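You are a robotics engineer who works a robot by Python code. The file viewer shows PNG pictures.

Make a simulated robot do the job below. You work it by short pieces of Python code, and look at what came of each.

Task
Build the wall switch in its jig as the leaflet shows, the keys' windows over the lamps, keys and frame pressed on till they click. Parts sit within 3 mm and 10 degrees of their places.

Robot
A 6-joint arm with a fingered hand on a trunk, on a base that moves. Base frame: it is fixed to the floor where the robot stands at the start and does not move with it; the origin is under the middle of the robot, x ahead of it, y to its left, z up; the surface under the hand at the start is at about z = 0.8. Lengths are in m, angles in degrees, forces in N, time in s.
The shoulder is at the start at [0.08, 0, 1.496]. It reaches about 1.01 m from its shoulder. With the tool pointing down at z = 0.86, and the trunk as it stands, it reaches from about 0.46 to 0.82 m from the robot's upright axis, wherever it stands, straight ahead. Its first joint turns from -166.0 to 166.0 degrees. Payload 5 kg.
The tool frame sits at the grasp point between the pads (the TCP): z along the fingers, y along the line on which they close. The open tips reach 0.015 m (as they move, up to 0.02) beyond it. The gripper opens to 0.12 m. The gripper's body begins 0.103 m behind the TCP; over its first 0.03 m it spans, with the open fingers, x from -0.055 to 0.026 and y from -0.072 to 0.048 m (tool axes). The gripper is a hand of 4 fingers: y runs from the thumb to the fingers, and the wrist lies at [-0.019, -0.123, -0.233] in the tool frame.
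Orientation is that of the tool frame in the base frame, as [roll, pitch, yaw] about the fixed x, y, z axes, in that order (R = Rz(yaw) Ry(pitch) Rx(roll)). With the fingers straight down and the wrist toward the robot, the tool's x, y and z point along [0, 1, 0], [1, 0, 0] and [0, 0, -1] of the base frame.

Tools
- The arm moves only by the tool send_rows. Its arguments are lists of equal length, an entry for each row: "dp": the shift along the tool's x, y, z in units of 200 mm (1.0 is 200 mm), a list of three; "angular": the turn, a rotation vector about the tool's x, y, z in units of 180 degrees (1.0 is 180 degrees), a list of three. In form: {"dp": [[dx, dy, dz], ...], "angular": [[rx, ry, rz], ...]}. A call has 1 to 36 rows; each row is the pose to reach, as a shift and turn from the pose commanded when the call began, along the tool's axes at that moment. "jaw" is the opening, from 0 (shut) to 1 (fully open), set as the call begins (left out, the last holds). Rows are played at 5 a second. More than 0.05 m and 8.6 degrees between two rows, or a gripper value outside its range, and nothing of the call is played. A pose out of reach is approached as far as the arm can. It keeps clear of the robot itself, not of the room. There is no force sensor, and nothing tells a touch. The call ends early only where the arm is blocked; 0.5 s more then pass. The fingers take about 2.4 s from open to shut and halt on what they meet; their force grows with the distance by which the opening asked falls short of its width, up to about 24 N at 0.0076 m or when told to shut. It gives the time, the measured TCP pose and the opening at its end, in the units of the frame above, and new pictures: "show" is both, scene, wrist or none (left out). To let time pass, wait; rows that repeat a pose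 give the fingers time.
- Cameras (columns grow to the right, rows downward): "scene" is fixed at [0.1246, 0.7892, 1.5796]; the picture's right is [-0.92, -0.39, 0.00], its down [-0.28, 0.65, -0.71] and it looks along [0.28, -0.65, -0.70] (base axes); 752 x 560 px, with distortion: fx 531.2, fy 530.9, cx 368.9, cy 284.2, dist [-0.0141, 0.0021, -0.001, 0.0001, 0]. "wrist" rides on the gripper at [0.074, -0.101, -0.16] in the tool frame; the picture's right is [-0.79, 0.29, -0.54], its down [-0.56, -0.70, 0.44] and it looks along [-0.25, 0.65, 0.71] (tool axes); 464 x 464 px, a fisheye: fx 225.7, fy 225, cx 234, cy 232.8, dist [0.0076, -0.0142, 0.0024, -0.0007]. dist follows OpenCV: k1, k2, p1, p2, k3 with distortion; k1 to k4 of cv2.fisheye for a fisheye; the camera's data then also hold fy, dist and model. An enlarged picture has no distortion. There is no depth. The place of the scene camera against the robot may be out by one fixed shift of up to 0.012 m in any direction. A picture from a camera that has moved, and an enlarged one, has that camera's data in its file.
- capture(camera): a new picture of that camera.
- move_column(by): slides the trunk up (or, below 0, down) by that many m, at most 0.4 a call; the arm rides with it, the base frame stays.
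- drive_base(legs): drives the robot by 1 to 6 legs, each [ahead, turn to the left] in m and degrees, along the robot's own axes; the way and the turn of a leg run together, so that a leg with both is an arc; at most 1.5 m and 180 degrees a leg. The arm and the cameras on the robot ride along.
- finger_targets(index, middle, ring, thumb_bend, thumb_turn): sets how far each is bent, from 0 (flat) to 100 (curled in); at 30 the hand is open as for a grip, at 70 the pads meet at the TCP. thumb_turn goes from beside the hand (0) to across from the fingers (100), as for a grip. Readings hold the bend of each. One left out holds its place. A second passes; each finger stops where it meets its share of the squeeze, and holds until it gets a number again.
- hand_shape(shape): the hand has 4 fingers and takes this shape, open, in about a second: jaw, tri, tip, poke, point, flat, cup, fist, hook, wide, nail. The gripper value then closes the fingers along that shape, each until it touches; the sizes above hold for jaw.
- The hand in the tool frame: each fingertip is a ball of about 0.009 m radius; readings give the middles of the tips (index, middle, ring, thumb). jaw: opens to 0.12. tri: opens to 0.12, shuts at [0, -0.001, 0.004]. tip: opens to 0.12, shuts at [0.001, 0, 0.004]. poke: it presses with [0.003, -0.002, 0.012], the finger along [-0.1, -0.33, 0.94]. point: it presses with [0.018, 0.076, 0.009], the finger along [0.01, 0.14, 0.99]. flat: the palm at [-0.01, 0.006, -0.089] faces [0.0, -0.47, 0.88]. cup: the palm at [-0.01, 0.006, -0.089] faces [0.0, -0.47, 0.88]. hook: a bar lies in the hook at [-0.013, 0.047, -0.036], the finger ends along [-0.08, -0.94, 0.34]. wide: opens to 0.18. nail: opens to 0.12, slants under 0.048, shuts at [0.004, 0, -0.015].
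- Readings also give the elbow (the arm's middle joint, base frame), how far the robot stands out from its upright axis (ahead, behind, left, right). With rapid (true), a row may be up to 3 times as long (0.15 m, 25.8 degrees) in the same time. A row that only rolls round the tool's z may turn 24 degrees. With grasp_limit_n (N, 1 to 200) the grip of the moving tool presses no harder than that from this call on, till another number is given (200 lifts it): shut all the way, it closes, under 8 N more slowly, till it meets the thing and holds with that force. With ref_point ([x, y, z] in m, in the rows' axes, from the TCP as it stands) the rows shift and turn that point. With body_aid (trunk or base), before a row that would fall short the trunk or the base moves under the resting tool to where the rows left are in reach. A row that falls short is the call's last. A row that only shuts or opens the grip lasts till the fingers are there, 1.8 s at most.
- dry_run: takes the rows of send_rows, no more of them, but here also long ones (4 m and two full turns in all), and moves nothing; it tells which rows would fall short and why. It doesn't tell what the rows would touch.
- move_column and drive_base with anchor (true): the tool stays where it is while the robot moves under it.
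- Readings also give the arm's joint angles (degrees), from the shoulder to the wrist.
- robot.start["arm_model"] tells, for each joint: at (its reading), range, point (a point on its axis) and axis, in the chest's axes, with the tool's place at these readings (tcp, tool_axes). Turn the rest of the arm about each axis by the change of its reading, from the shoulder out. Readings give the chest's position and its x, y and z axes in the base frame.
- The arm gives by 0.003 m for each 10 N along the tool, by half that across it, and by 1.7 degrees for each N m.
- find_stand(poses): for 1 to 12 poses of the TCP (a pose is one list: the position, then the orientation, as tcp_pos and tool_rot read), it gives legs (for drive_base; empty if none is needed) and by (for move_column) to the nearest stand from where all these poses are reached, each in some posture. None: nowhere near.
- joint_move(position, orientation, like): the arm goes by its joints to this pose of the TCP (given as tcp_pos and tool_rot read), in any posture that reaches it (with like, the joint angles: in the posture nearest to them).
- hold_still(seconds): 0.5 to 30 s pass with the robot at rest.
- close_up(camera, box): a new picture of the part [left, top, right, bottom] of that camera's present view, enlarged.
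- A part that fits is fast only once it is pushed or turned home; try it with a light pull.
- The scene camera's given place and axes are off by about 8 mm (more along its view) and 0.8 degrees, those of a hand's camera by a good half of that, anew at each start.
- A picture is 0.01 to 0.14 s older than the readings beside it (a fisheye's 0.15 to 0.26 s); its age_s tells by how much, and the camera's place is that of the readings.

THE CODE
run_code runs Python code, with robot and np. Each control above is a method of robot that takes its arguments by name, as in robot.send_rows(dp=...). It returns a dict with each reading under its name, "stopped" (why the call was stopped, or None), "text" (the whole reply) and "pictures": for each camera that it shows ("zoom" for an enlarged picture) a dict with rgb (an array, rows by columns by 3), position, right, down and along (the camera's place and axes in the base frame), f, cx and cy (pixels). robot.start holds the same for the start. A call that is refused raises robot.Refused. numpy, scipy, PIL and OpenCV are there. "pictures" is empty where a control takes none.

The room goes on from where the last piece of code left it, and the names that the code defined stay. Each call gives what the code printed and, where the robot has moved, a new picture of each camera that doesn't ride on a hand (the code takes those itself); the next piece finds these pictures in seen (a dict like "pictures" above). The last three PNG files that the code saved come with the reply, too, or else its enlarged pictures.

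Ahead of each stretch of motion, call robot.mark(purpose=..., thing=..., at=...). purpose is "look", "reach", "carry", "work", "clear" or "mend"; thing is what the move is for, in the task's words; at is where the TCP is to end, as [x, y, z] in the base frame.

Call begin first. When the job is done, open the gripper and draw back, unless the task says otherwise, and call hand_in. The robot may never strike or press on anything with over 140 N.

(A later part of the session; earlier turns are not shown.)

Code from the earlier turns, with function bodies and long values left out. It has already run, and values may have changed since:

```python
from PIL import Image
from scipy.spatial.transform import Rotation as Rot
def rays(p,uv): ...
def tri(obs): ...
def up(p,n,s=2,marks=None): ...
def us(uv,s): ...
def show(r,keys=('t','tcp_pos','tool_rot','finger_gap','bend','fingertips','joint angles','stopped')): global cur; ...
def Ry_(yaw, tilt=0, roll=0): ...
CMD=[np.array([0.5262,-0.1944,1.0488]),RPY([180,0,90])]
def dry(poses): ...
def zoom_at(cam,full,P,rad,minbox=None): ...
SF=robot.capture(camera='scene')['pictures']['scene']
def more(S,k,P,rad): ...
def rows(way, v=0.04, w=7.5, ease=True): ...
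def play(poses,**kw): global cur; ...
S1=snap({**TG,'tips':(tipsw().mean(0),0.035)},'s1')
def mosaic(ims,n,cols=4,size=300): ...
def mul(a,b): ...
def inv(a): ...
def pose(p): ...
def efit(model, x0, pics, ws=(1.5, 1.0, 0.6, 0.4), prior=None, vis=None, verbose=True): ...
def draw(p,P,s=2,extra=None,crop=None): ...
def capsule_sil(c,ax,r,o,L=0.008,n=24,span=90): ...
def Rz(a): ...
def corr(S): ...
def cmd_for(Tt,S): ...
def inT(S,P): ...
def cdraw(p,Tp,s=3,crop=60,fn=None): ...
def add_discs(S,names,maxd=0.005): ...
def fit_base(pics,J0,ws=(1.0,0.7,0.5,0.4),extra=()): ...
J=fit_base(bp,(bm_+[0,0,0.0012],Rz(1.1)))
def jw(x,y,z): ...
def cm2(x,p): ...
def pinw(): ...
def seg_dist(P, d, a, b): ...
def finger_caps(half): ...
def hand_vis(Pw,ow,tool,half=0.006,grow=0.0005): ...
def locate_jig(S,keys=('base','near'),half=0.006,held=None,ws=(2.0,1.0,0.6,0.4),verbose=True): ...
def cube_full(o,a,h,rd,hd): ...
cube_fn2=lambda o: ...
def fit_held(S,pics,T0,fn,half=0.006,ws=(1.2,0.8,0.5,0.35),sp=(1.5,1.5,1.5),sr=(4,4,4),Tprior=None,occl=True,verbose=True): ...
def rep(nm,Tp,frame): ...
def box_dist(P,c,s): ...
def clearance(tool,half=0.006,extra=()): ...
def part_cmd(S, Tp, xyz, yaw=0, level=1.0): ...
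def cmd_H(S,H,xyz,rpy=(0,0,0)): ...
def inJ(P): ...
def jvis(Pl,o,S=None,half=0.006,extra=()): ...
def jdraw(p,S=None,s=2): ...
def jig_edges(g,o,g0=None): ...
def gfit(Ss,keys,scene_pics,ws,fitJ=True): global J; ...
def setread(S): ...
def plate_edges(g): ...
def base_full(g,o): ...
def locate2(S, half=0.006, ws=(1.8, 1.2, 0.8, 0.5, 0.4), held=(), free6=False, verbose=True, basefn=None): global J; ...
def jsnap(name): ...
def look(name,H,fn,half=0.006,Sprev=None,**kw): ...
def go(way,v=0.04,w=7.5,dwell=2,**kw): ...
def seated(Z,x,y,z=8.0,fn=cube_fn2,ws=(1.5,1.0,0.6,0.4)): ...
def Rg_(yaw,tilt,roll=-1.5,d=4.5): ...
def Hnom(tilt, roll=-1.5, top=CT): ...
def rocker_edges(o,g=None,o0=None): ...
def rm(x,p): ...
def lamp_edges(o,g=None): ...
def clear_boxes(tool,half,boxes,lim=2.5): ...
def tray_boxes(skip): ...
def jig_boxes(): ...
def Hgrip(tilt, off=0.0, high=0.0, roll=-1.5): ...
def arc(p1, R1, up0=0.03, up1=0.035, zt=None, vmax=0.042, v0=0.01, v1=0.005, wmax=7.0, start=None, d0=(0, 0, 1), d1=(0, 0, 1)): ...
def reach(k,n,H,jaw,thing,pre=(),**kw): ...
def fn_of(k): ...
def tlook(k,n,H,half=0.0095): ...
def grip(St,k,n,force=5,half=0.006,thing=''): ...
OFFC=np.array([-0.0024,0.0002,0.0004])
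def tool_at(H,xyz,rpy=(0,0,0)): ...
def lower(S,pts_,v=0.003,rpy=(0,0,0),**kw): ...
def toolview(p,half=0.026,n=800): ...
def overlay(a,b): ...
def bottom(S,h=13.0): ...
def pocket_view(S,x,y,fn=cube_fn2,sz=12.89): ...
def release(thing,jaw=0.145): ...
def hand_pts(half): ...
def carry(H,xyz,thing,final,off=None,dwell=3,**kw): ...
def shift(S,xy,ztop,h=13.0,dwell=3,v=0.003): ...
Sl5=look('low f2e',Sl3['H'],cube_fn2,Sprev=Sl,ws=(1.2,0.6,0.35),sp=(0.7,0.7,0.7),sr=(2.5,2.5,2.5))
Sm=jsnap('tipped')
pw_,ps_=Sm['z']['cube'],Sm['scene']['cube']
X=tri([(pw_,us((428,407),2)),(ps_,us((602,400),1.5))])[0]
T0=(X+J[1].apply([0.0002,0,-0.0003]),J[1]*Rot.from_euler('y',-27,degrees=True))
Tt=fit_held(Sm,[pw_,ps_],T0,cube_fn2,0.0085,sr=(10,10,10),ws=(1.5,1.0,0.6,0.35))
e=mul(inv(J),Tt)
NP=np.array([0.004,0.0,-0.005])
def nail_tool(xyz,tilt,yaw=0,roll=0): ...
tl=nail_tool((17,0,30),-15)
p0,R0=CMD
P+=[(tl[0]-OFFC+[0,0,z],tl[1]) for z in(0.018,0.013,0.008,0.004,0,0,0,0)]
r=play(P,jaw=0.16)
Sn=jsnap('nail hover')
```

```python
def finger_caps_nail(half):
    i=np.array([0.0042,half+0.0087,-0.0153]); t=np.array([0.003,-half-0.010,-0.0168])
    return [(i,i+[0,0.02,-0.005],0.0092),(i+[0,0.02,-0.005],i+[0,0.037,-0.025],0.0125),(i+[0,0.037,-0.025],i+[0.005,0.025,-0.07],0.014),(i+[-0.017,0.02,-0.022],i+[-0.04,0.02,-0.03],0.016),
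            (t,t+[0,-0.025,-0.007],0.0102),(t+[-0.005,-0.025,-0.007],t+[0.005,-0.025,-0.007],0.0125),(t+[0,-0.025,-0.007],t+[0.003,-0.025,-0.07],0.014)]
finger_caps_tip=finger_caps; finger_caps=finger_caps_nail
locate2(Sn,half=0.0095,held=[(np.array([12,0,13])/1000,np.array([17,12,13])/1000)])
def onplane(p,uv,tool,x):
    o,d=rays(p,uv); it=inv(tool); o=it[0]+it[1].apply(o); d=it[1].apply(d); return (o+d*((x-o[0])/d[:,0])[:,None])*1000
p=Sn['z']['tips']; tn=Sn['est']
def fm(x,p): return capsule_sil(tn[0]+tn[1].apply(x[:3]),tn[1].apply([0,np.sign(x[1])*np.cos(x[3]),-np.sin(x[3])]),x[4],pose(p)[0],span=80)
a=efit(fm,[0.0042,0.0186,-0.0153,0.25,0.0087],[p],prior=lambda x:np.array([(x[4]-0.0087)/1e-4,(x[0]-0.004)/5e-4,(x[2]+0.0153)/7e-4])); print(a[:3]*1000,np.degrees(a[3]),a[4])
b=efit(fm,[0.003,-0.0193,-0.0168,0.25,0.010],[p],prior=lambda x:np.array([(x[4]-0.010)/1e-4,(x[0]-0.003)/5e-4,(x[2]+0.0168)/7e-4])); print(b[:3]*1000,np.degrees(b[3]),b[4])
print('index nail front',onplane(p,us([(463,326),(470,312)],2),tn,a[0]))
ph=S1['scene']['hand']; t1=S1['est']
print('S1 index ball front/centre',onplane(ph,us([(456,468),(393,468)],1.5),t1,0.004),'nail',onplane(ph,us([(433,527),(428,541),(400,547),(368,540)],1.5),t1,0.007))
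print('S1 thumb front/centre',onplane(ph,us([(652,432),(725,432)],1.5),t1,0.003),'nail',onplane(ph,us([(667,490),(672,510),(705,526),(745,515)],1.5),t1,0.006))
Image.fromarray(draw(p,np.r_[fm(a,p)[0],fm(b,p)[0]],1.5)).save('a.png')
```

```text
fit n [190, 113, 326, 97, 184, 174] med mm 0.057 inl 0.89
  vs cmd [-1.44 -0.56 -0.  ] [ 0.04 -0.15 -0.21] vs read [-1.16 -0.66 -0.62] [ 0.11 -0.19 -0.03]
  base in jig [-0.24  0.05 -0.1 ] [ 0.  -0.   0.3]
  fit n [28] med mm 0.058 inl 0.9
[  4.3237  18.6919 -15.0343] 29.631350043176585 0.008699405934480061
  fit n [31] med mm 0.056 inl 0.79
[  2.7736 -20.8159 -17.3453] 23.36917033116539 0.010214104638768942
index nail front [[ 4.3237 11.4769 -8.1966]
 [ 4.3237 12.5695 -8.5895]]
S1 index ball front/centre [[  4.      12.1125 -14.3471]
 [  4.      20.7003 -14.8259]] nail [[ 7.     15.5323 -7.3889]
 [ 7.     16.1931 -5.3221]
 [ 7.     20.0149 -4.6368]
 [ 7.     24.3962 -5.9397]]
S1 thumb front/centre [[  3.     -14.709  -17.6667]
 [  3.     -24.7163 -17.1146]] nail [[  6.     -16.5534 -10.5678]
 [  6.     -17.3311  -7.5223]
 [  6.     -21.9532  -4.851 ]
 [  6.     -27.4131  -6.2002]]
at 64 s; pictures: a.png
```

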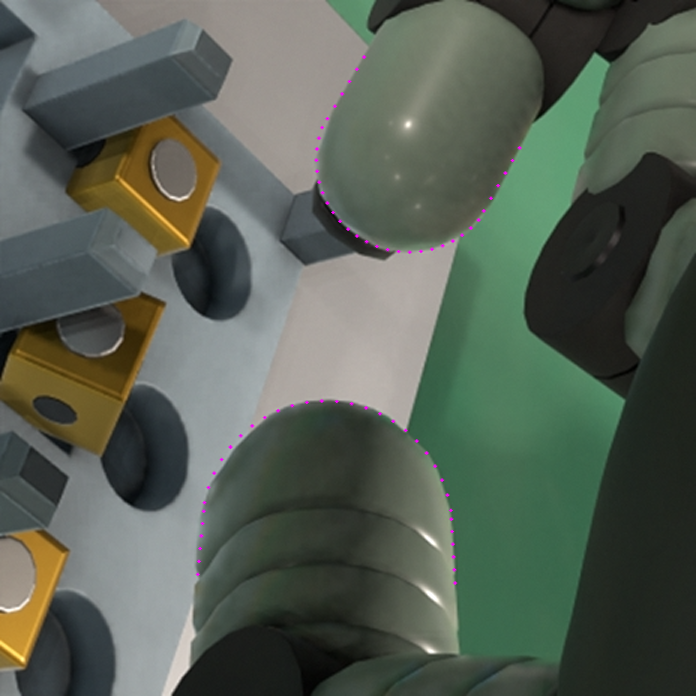

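```python
NP=np.array([0.0038,-0.0002,-0.006])
def ncmd(S,xyz,tilt,**k): return cmd_for(nail_tool(xyz,tilt,**k),S)
r=go([ncmd(Sn,(16.8,0,19),-15),ncmd(Sn,(16.5,0,9.7),-15)],v=[0.004,0.0031],dwell=3,jaw=0.11)
def nlook(name,Sprev,T0,half,**kw):
    S=jsnap(name); S['est']=(S['cmd'][0]+corr(Sprev)[0],S['read'][1])
    locate2(S,half=half,held=[(np.array([12,0,13])/1000,np.array([17,12,13])/1000)])
    print('nails at',inJ(S['est'][0]+S['est'][1].apply(NP)))
    more(S,'cube',jw(12,0,9),0.018); S['scene']['cube']=zoom_at('scene',SF,jw(12,0,6),0.02,30)
    S['T']=fit_held(S,[S['z']['cube'],S['scene']['cube']],T0,cube_fn2,half,**kw); rep('cube',S['T'],J); S['H']=mul(inv(S['est']),S['T'])
    mosaic(fit_held.ims,'b.png',2,420); mosaic([S['z']['cube']['rgb'],S['scene']['cube']['rgb']],'a.png',2,700); return S
Sn2=nlook('nail low',Sn,Tt,0.0065)
```

```text
t 66.2 tcp [0.4596 0.1013 0.8209] rot [-179.8, 15.1, -178.3] err mm [-0.1  0.8  0.6] deg [-0.16 -0.25  0.01] gap 0.0123 tips [[0.0053, 0.0163, -0.0145], [0.0032, -0.0174, -0.0159]] stopped None
  fit n [152, 118, 285, 107, 133, 110] med mm 0.071 inl 0.91
  vs cmd [-2.31 -0.06  0.37] [ 0.05 -0.26  0.06] vs read [-1.96 -1.54 -0.43] [ 0.23 -0.1   0.04]
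  base in jig [-0.28  0.02 -0.03] [-0.  -0.   0.3]
nails at [15.6728  0.5201  9.9959]
  fit n [40, 3] med mm 0.032 inl 0.96
cube [8.85 0.38 9.35] [  0.7 -32.    0.3]
at 66 s; pictures: scene, b.png, a.png
```

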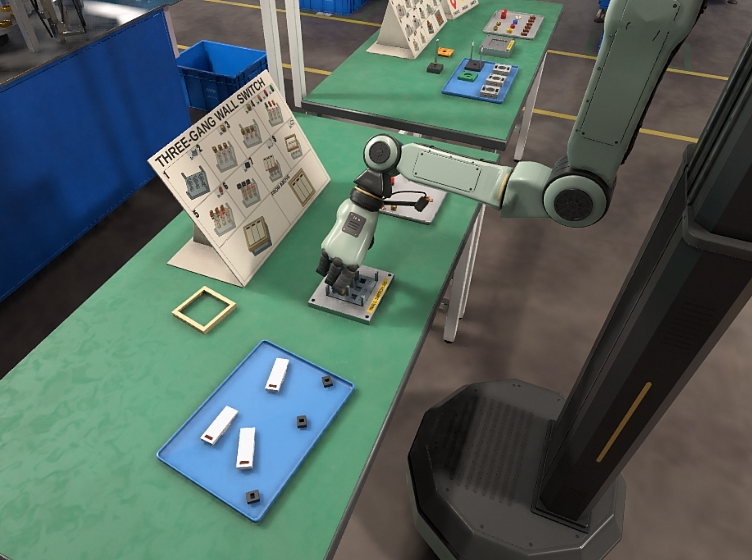

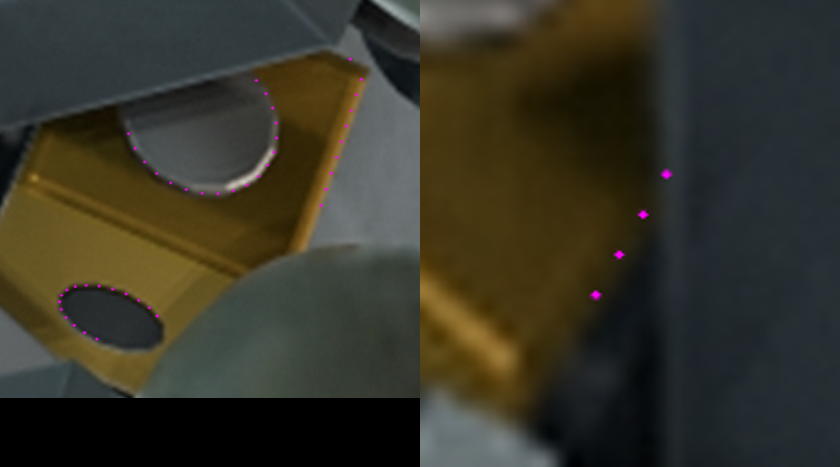

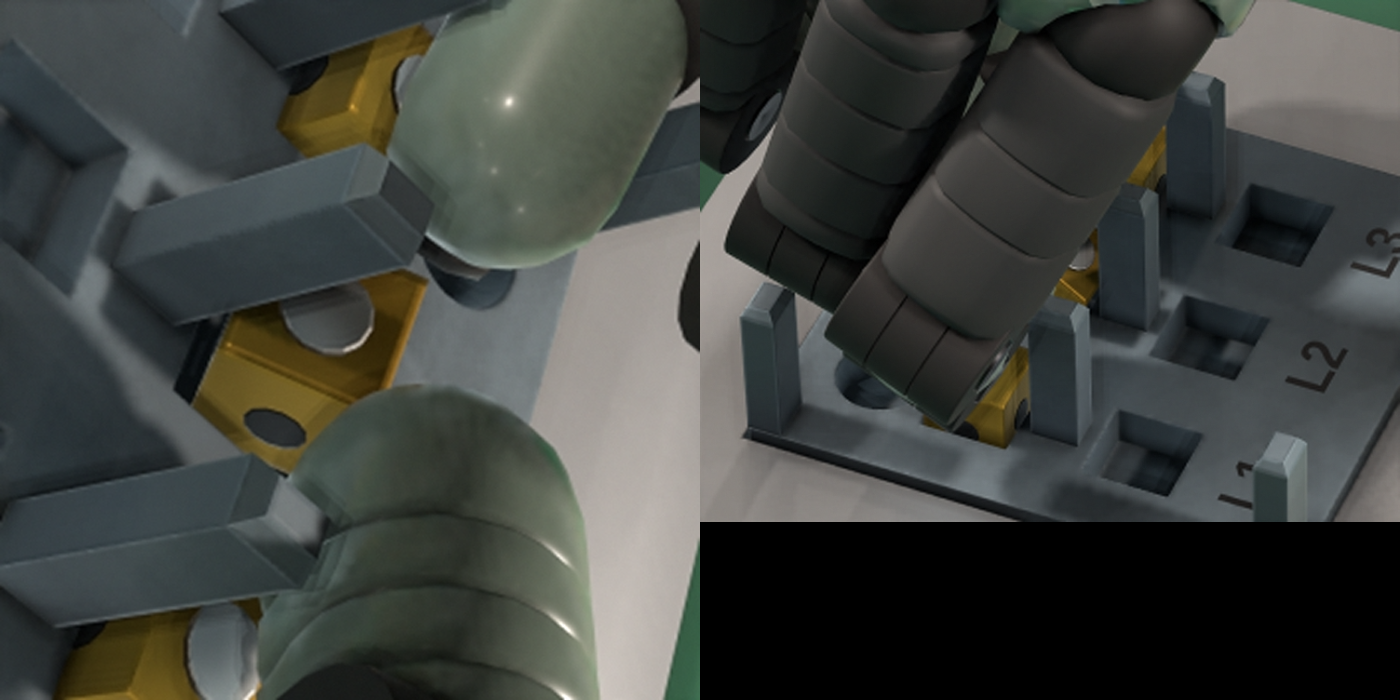

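```python
r=play([(CMD[0],CMD[1])]*2,jaw=0.0,grasp_limit_n=5)
Sn3=nlook('nail shut',Sn2,Tt,0.004)
```

```text
t 67.5 tcp [0.4593 0.1018 0.8224] rot [-179.8, 15.1, -178.3] err mm [-0.4  1.3  2.1] deg [-0.16 -0.25  0.01] gap 0.0036 tips [[0.006, 0.0097, -0.0144], [0.0032, -0.0135, -0.0162]] stopped None
  fit n [148, 116, 274, 106, 129, 111] med mm 0.065 inl 0.89
  vs cmd [-2.25  0.09  1.14] [ 0.07 -0.31  0.04] vs read [-1.8  -1.68 -0.82] [ 0.17 -0.08  0.03]
  base in jig [-0.43 -0.18 -0.07] [-0.  -0.   0.1]
nails at [15.8773  0.9046 10.7964]
  fit n [41, 4] med mm 0.023 inl 0.98
cube [ 8.45 -0.41  9.69] [  2.4 -35.1  -3.6]
at 68 s; pictures: scene, b.png, a.png
```

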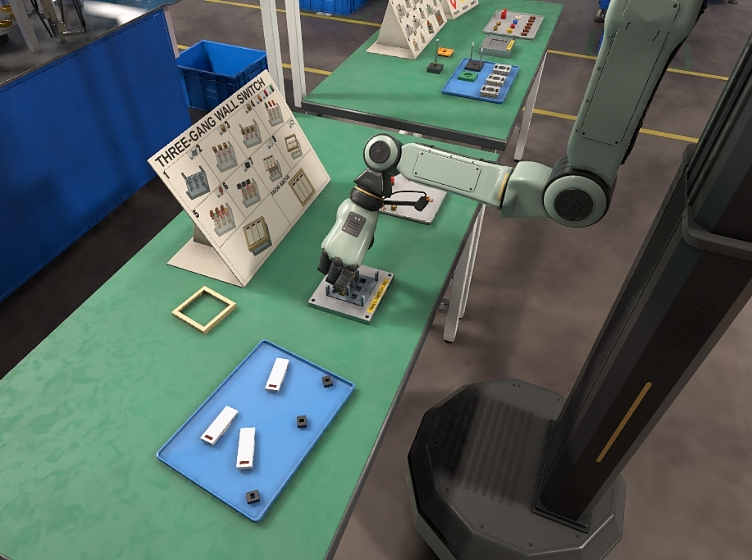

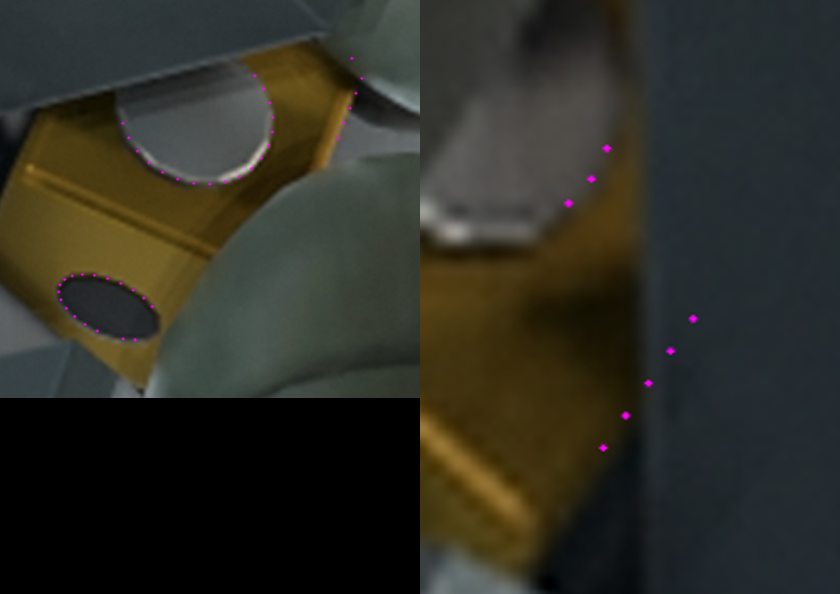

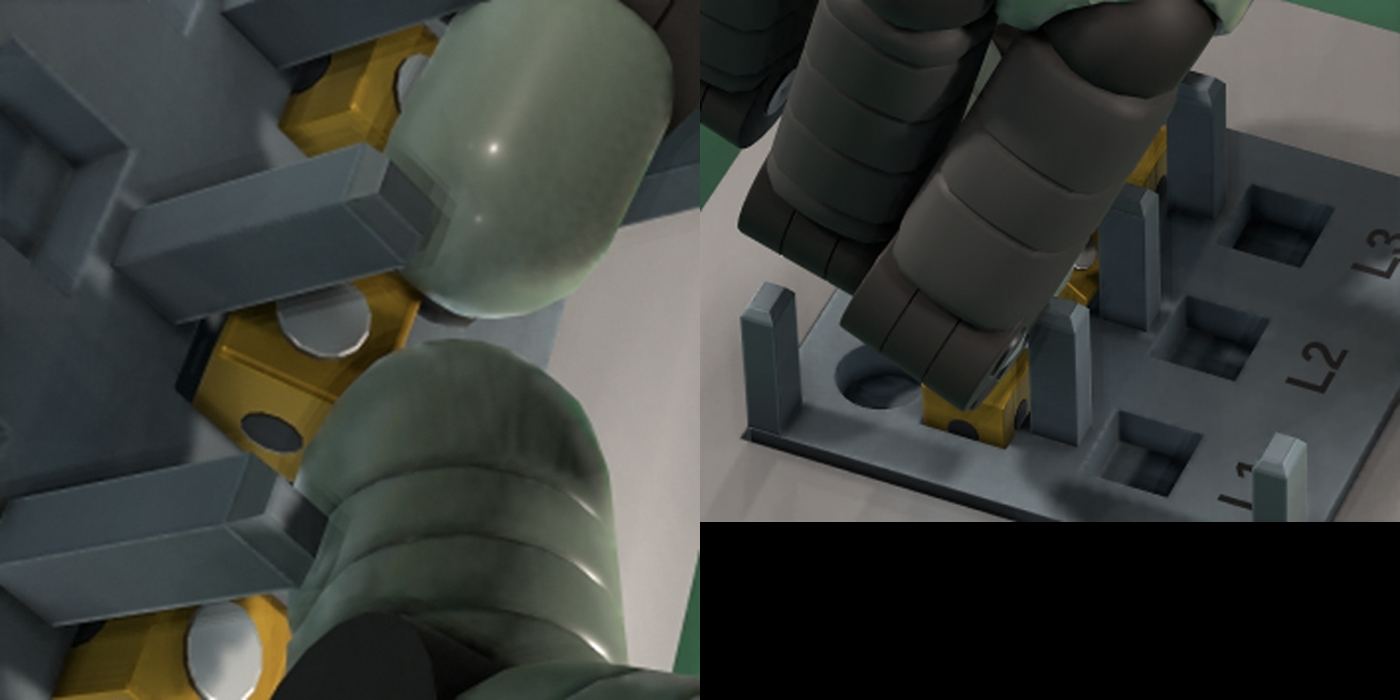

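```python
Tc=(jw(8.5,-0.3,9.7),J[1]*Rot.from_euler('y',-34,degrees=True)); Hc=mul(inv(Sn3['est']),Tc)
way=[cmd_H(Sn2,Hc,p,(0,th,0))[0] for p,th in [((8.9,-0.1,11.0),-32),((9.5,0,11.7),-23),((9.9,0,11.9),-16),((10.0,0,11.3),-12)]]
print(dry(way)[:30])
r=go(way,v=0.002,w=3.5,dwell=3)
Sn4=nlook('twisted',Sn2,(jw(10,0,11.3),J[1]*Rot.from_euler('y',-12,degrees=True)),0.003,sr=(8,8,8),ws=(2,1.2,0.6,0.35))
```

```text
every row is in reach
fingerti
t 70.1 tcp [0.4589 0.1014 0.8201] rot [179.6, -7.0, -178.1] err mm [-0.   0.5  1.9] deg [ 0.27 -0.09  0.28] gap 0.0036 tips [[0.006, 0.0097, -0.0144], [0.0032, -0.0135, -0.0162]] stopped None
  fit n [139, 100, 269, 78, 178, 172] med mm 0.052 inl 0.93
  vs cmd [-1.54 -0.59  1.15] [ 0.26 -0.27  0.19] vs read [-1.86 -1.32 -0.42] [ 0.03 -0.21 -0.  ]
  base in jig [ 0.13 -0.36 -0.09] [-0. -0. -0.]
nails at [17.4597  0.8634 10.3426]
  fit n [61, 43] med mm 0.059 inl 0.94
cube [ 8.63 -0.12 10.06] [  0.1 -29.6  -0.9]
at 70 s; pictures: scene, b.png, a.png
```

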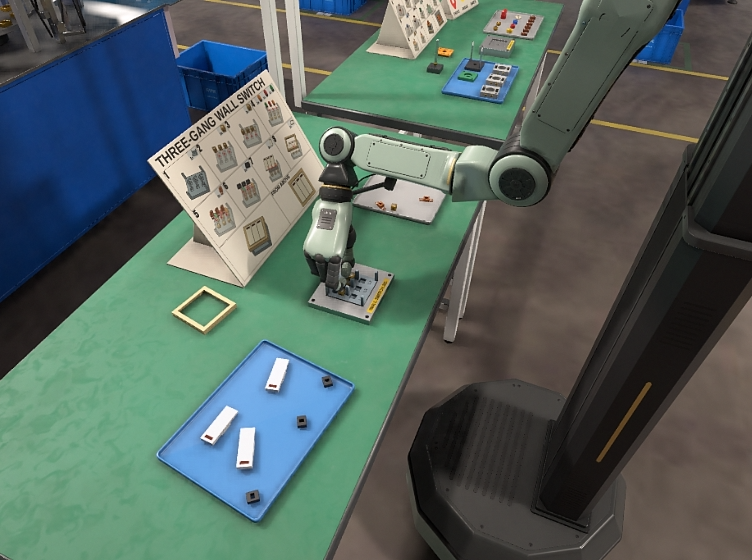

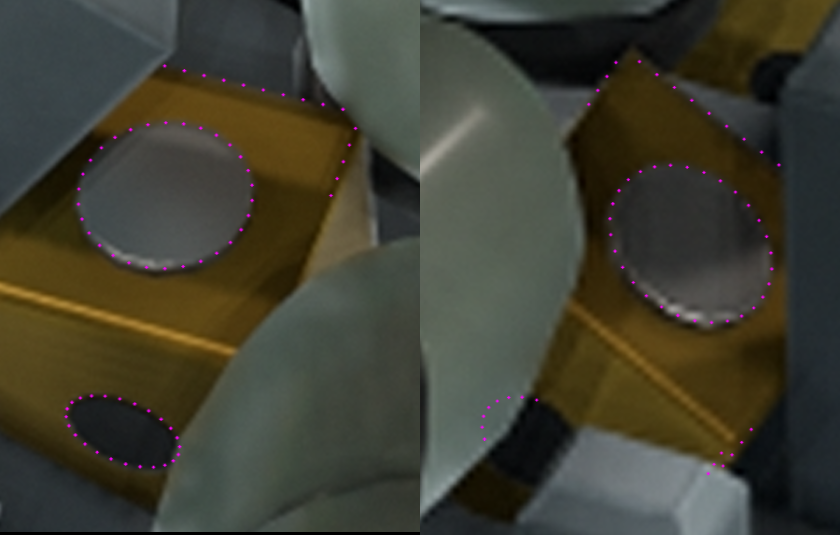

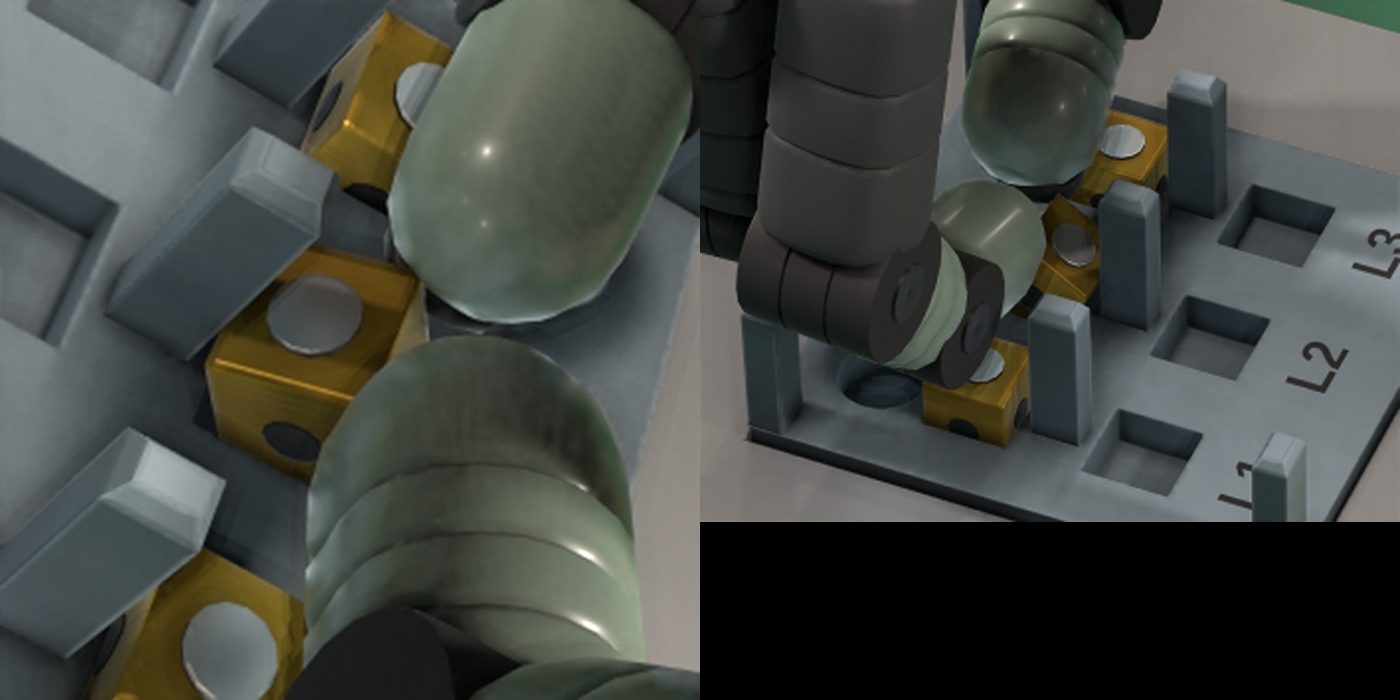

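```python
print('index PIP,DIP disc',onplane(ph,us([(128,316),(253,474)],1.5),t1,0.0145))
print('middle PIP,DIP disc',onplane(ph,us([(262,305),(510,287)],1.5),t1,-0.003))
print('thumb IP',onplane(ph,us([(926,409)],1.5),t1,0.0145))
Z=zoom_at('scene',SF,jw(30,20,25),0.04); up(Z,'a.png',1.6)
more(Sn4,'tips',Sn4['est'][0]+Sn4['est'][1].apply([-0.004,0.01,-0.015]),0.035); up(Sn4['z']['tips'],'b.png',2)
```

```text
index PIP,DIP disc [[ 14.5     57.2897 -44.7221]
 [ 14.5     40.8255 -20.8855]]
middle PIP,DIP disc [[ -3.      37.7066 -35.9325]
 [ -3.       4.2452 -36.7774]]
thumb IP [[ 14.5    -50.0371 -25.4277]]
at 70 s; pictures: a.png, b.png
```

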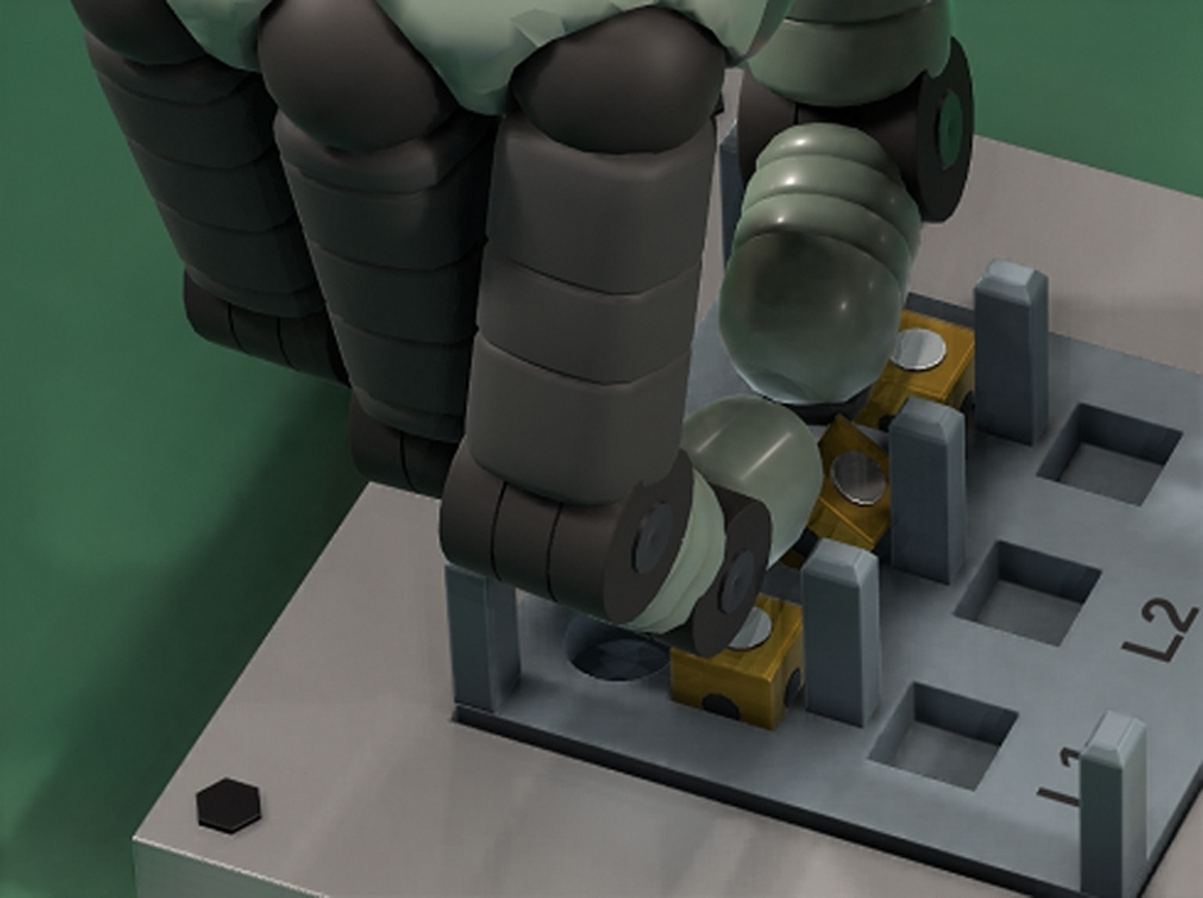

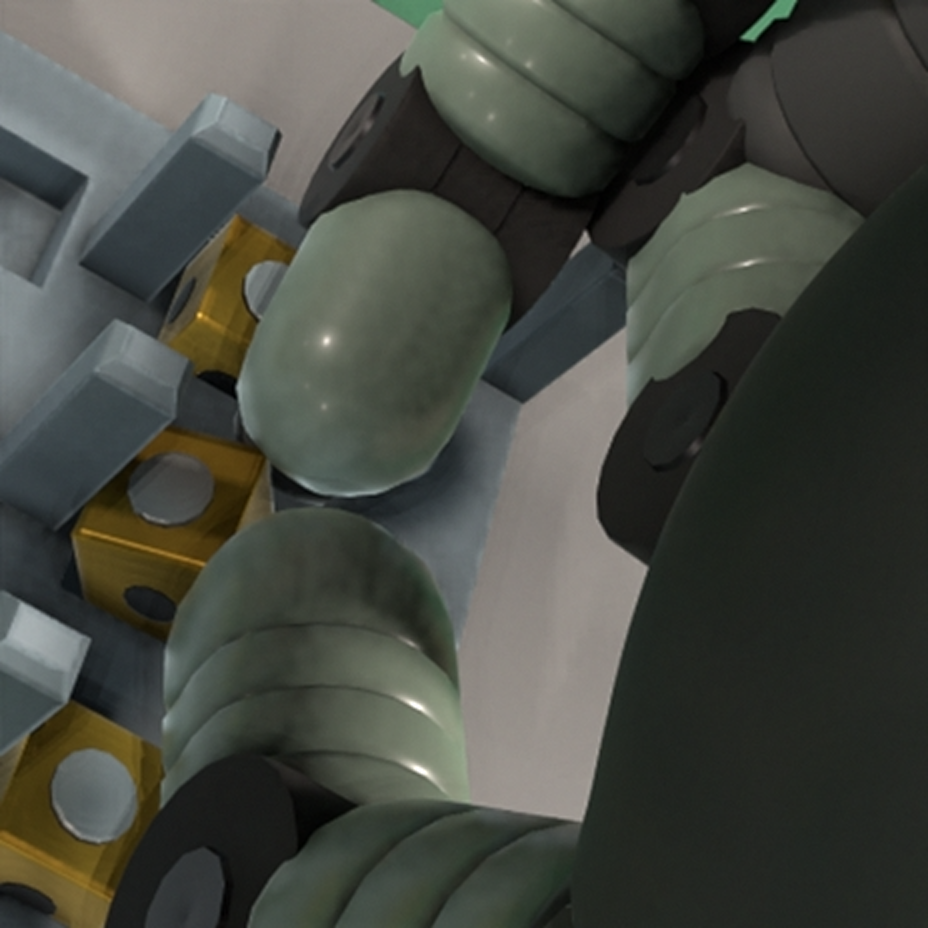

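```python
def about(P,dxyz,dth):
    # move the commanded pose: turn by dth about the base's y through P (mm), then shift
    Pw=jw(*P)-corr(Sn4)[0]; R=Rot.from_rotvec(J[1].apply([0,1,0])*np.radians(dth)); p0,R0=CMD
    return (Pw+R.apply(p0-Pw)+J[1].apply(np.array(dxyz)/1000),R*R0)
r=go([about((13.5,0,10.8),(1.7,0,0.9),2.5),about((13.5,0,10.8),(3.5,0,1.4),5)],v=0.003,w=3,dwell=3)
Sn5=nlook('pivoted',Sn4,(jw(12,0,12.3),J[1]*Rot.from_euler('y',-14,degrees=True)),0.003,sr=(12,12,12),sp=(3,3,3),ws=(2.5,1.5,1.0,0.6,0.35))
```

```text
t 71.4 tcp [0.4603 0.1004 0.8209] rot [-179.9, -11.8, -178.2] err mm [-1.5 -0.6  1.9] deg [-0.26 -0.3   0.26] gap 0.003 tips [[0.006, 0.0097, -0.0144], [0.0036, -0.0127, -0.016]] stopped None
  fit n [137, 85, 260, 70, 178, 164] med mm 0.043 inl 0.94
  vs cmd [-2.68 -0.77  1.01] [-0.41 -0.25  0.08] vs read [-1.   -0.65 -0.88] [-0.12 -0.08 -0.04]
  base in jig [ 0.44 -0.43  0.72] [-0.   1.2  0.1]
nails at [19.2259  0.8216 10.8635]
  fit n [80, 55] med mm 0.064 inl 0.96
cube [ 9.59  0.22 11.22] [ -1.2 -25.4  -4.2]
at 71 s; pictures: scene, b.png, a.png
```

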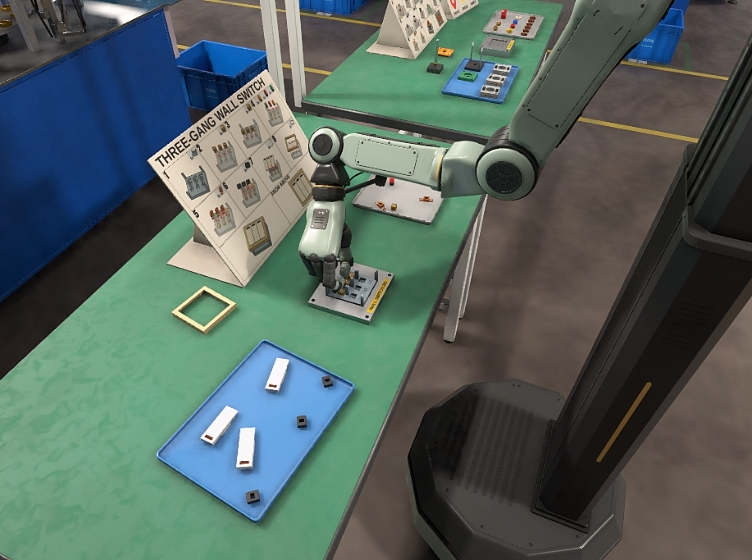

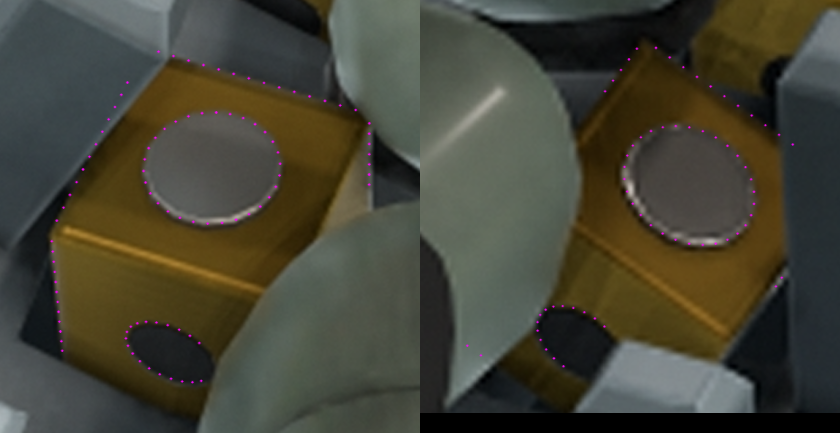

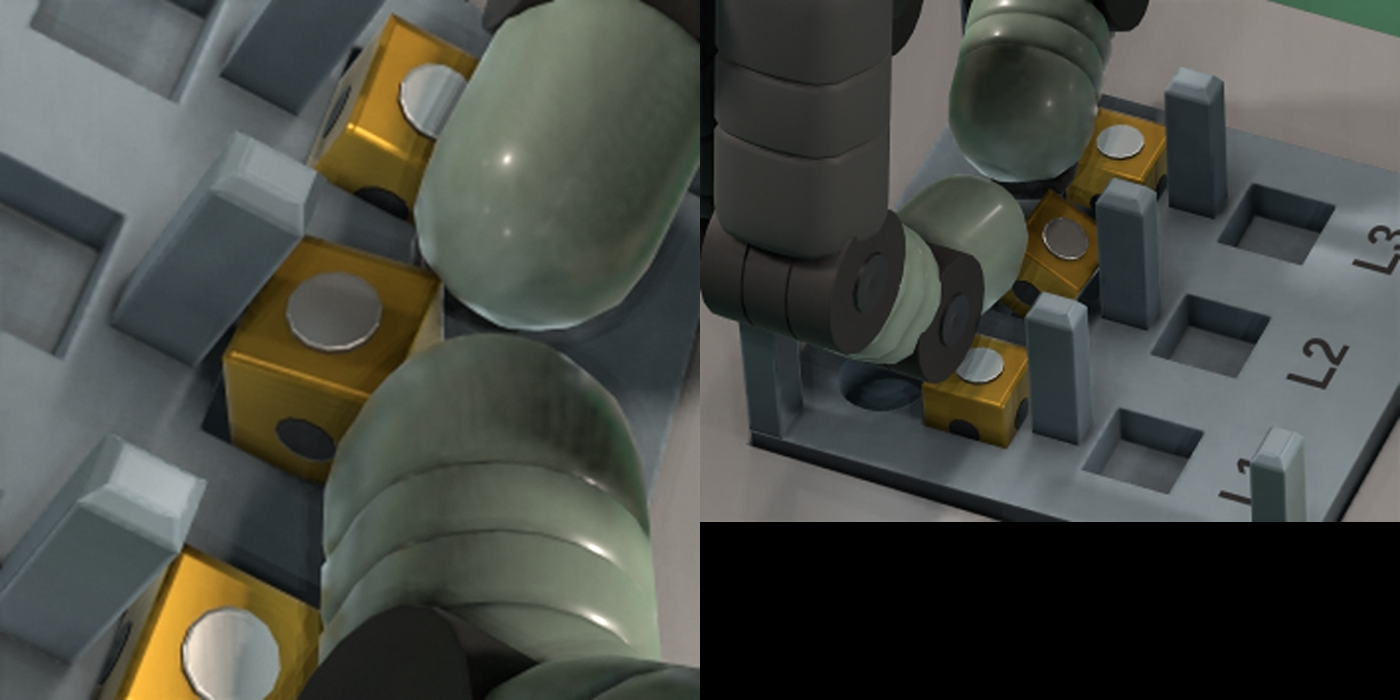

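```python
J=Sn4['J']
p0,R0=CMD
way=[ncmd(Sn2,(18,0,11.3),3),ncmd(Sn2,(16.6,0,11.3),-12),ncmd(Sn2,(16.4,0,9.6),-12)]
P=[(p0,R0)]+rows(way,v=0.003,w=5); r=play(P+[P[-1]]*3,jaw=0.11)
Sn6=nlook('regrip open',Sn2,(jw(9,0,10.3),J[1]*Rot.from_euler('y',-28,degrees=True)),0.0065,sr=(10,10,10),sp=(2,2,2),ws=(2.0,1.5,1.0,0.6,0.35))
```

```text
t 74.6 tcp [0.4618 0.1    0.8199] rot [-179.9, 11.8, -179.1] err mm [1.2 0.5 0.3] deg [-0.04 -0.06 -0.19] gap 0.0145 tips [[0.0046, 0.016, -0.0151], [0.0023, -0.0166, -0.0156]] stopped None
  fit n [153, 117, 277, 99, 148, 131] med mm 0.061 inl 0.88
  vs cmd [-1.6  -0.43  0.09] [-0.02 -0.14 -0.3 ] vs read [-2.12 -0.95 -0.11] [ 0.08 -0.18 -0.08]
  base in jig [ 0.34 -0.46 -0.07] [-0.1  0.  -0. ]
nails at [16.9038 -0.28    9.3138]
  fit n [50, 24] med mm 0.036 inl 1.0
cube [ 8.65 -0.03  9.96] [  2.2 -32.4  -3.4]
at 75 s; pictures: scene, b.png, a.png
```

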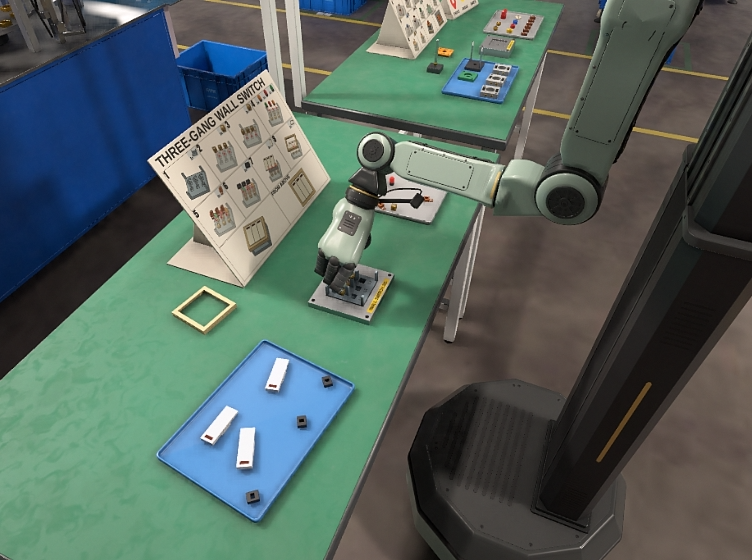

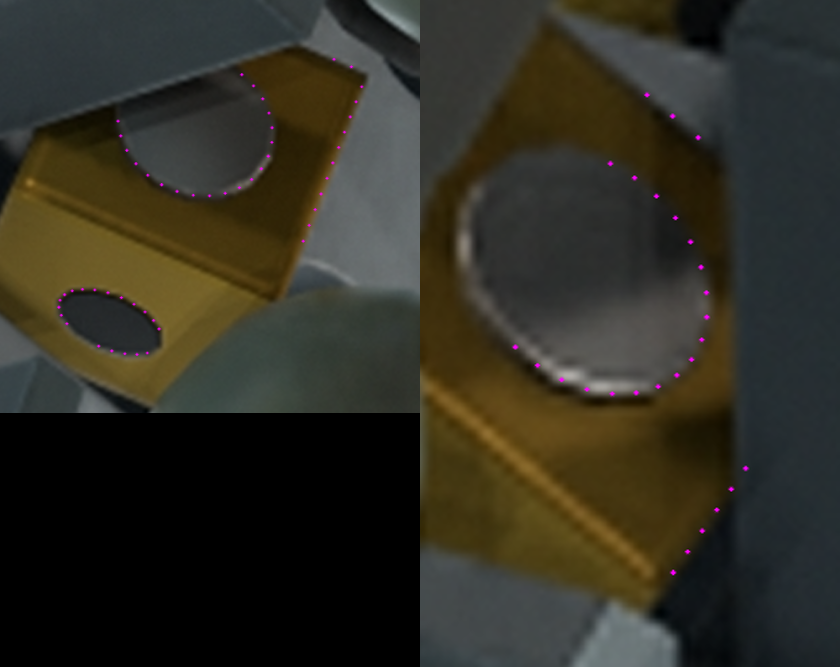

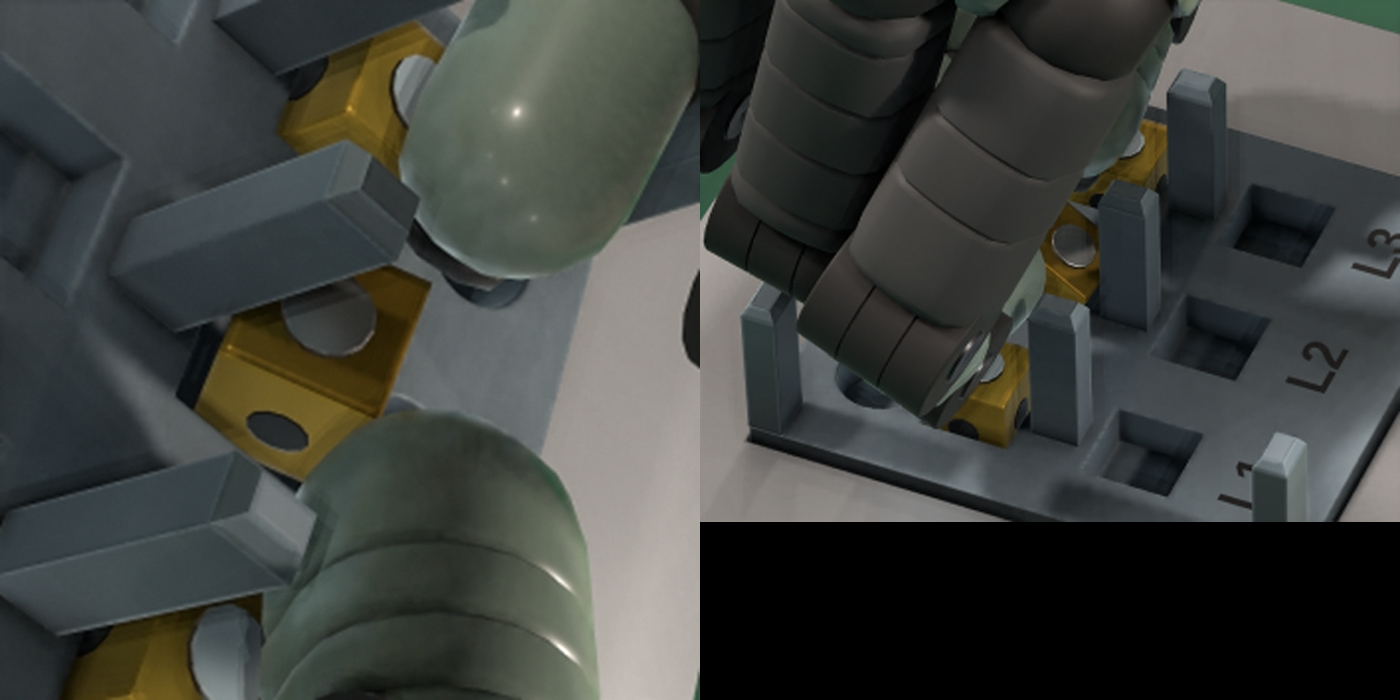

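```python
c=ncmd(Sn6,(15.6,0,9.4),-15)
r=play([c,c]); r=play([c],jaw=0.0,grasp_limit_n=6)
r=go([(c[0]+J[1].apply([0.0006,0,0.0045]),c[1])],v=0.0023,dwell=3)
Sn7=nlook('lifted',Sn6,(jw(9.2,0,13.5),J[1]*Rot.from_euler('y',-33,degrees=True)),0.003,sr=(10,10,10),sp=(3,3,3),ws=(2.5,1.5,1.0,0.6,0.35))
```

```text
t 75.3 tcp [0.4593 0.1001 0.8201] rot [-179.9, 14.6, -178.7] err mm [-0.2  0.3  0.1] deg [-0.01  0.26 -0.19] gap 0.0145 tips [[0.0046, 0.016, -0.0151], [0.0023, -0.0166, -0.0156]] stopped None
t 76.6 tcp [0.4602 0.1005 0.8202] rot [179.9, 14.9, -178.7] err mm [0.7 0.7 0.2] deg [ 0.2  -0.04 -0.14] gap 0.0055 tips [[0.0049, 0.0113, -0.0148], [0.0037, -0.0138, -0.0169]] stopped None
t 77.8 tcp [0.46   0.1009 0.8245] rot [179.9, 14.9, -178.7] err mm [-0.1  1.1  0. ] deg [ 0.2  -0.04 -0.14] gap 0.0046 tips [[0.0044, 0.0108, -0.0139], [0.0037, -0.0138, -0.0169]] stopped None
  fit n [150, 120, 279, 105, 145, 136] med mm 0.068 inl 0.9
  vs cmd [-1.52  0.54  0.17] [ 0.26 -0.23 -0.18] vs read [-1.68 -1.38 -0.05] [ 0.13 -0.17 -0.07]
  base in jig [ 0.33  0.02 -0.01] [-0.   0.   0.1]
nails at [16.2949  0.4733 13.9129]
  fit n [32, 8] med mm 0.023 inl 0.96
cube [ 8.33 -0.92 14.17] [  1.7 -32.9  -5.7]
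at 78 s; pictures: scene, b.png, a.png
```

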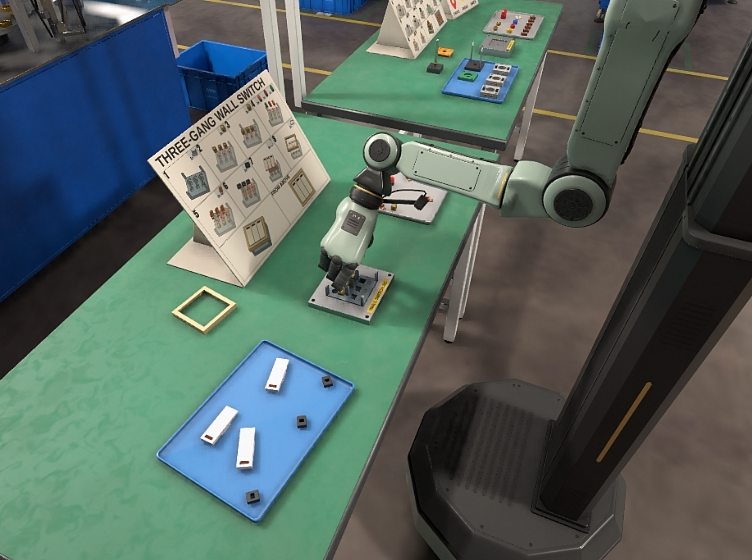

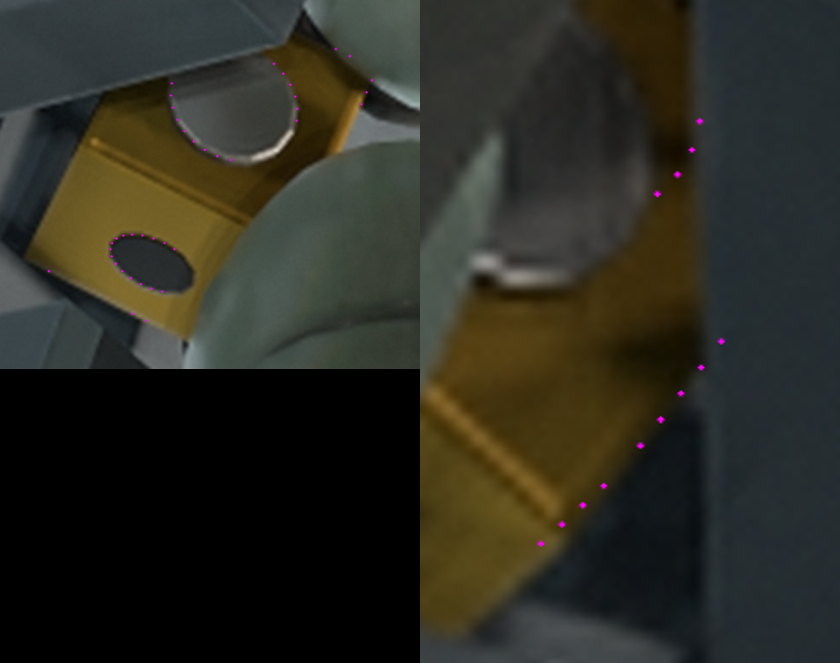

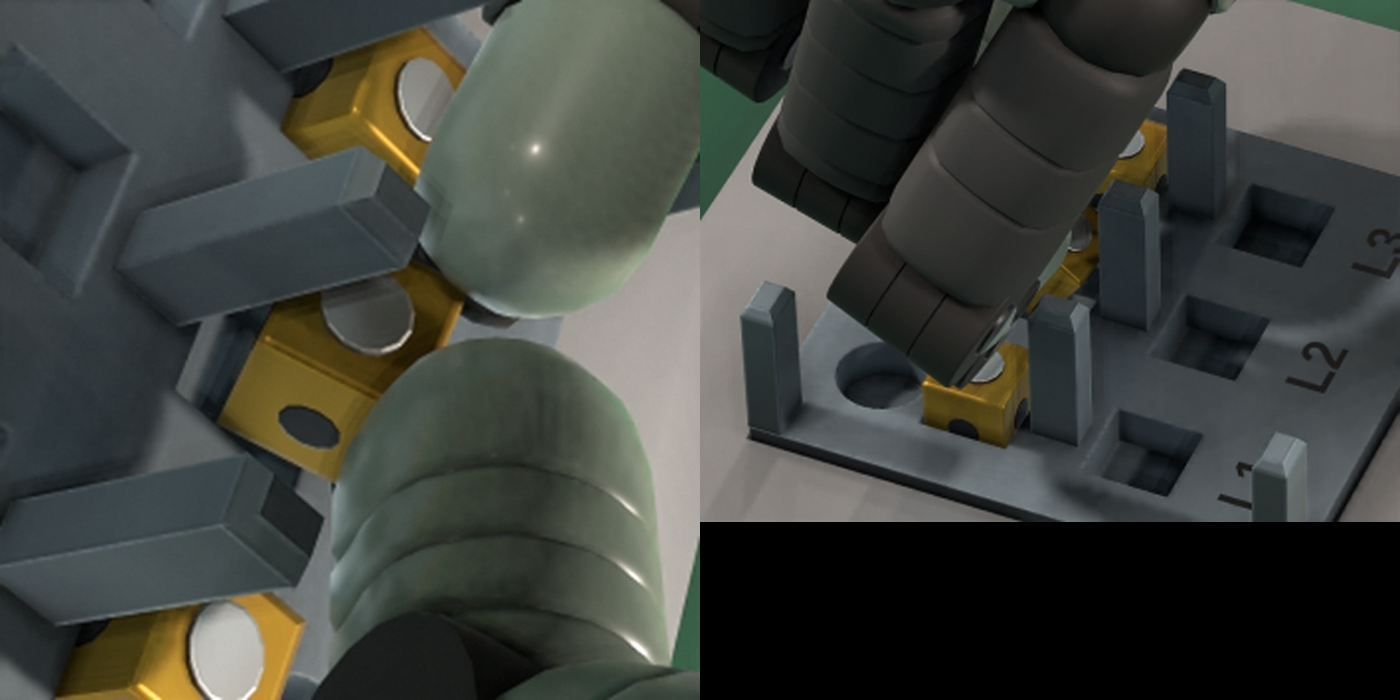

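```python
H=Sn7['H']
way=[cmd_H(Sn7,H,p,rp)[0] for p,rp in [((9.6,-0.7,15.0),(1.5,-29,-5)),((10.6,-0.3,15.6),(1,-14,-1.5))]]
r=go(way,v=0.003,w=4,dwell=3)
Sn8=nlook('turned',Sn7,(jw(10.6,-0.3,15.6),J[1]*Rot.from_euler('xyz',(1,-14,-1.5),degrees=True)),0.003,sr=(8,8,8),sp=(2,2,2),ws=(2.0,1.5,1.0,0.6,0.35))
def corners(T_):
    e=mul(inv(J),T_)
    for nm,p in dict(D=(-6,0,0),Bp=(6,6,-12.35),Bm=(6,-6,-12.35),B2=(4.85,0,-13.5),Ap=(-6,6,-12.35),Am=(-6,-6,-12.35),A2=(-4.85,0,-13.5)).items(): print(nm,(e[0]*1000+e[1].apply(p)).round(1),end=' ')
corners(Sn8['T'])
```

```text
t 79.7 tcp [0.46   0.1031 0.8225] rot [179.0, -3.9, -175.2] err mm [0.1 1.8 0.6] deg [-0.07 -0.17 -0.37] gap 0.0042 tips [[0.0044, 0.0108, -0.0139], [0.0037, -0.0138, -0.0169]] stopped None
  fit n [156, 121, 301, 85, 176, 168] med mm 0.054 inl 0.89
  vs cmd [-1.5   0.22  0.06] [-0.16 -0.08 -0.27] vs read [-1.19 -2.02 -0.27] [-0.12  0.01  0.07]
  base in jig [ 0.02 -0.03 -0.1 ] [-0.1 -0.   0.5]
nails at [18.294   1.247  12.8067]
  fit n [60, 44] med mm 0.076 inl 0.82
cube [10.61 -0.86 15.75] [ -0.2 -12.3   0.9]
D [ 4.7 -0.9 14.5] Bp [19.   5.2  4.9] Bm [19.2 -6.8  5. ] B2 [18.2 -0.8  3.6] Ap [7.3 5.  2.4] Am [ 7.5 -7.   2.4] A2 [ 8.7 -0.9  1.5]
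at 80 s; pictures: scene, b.png, a.png
```

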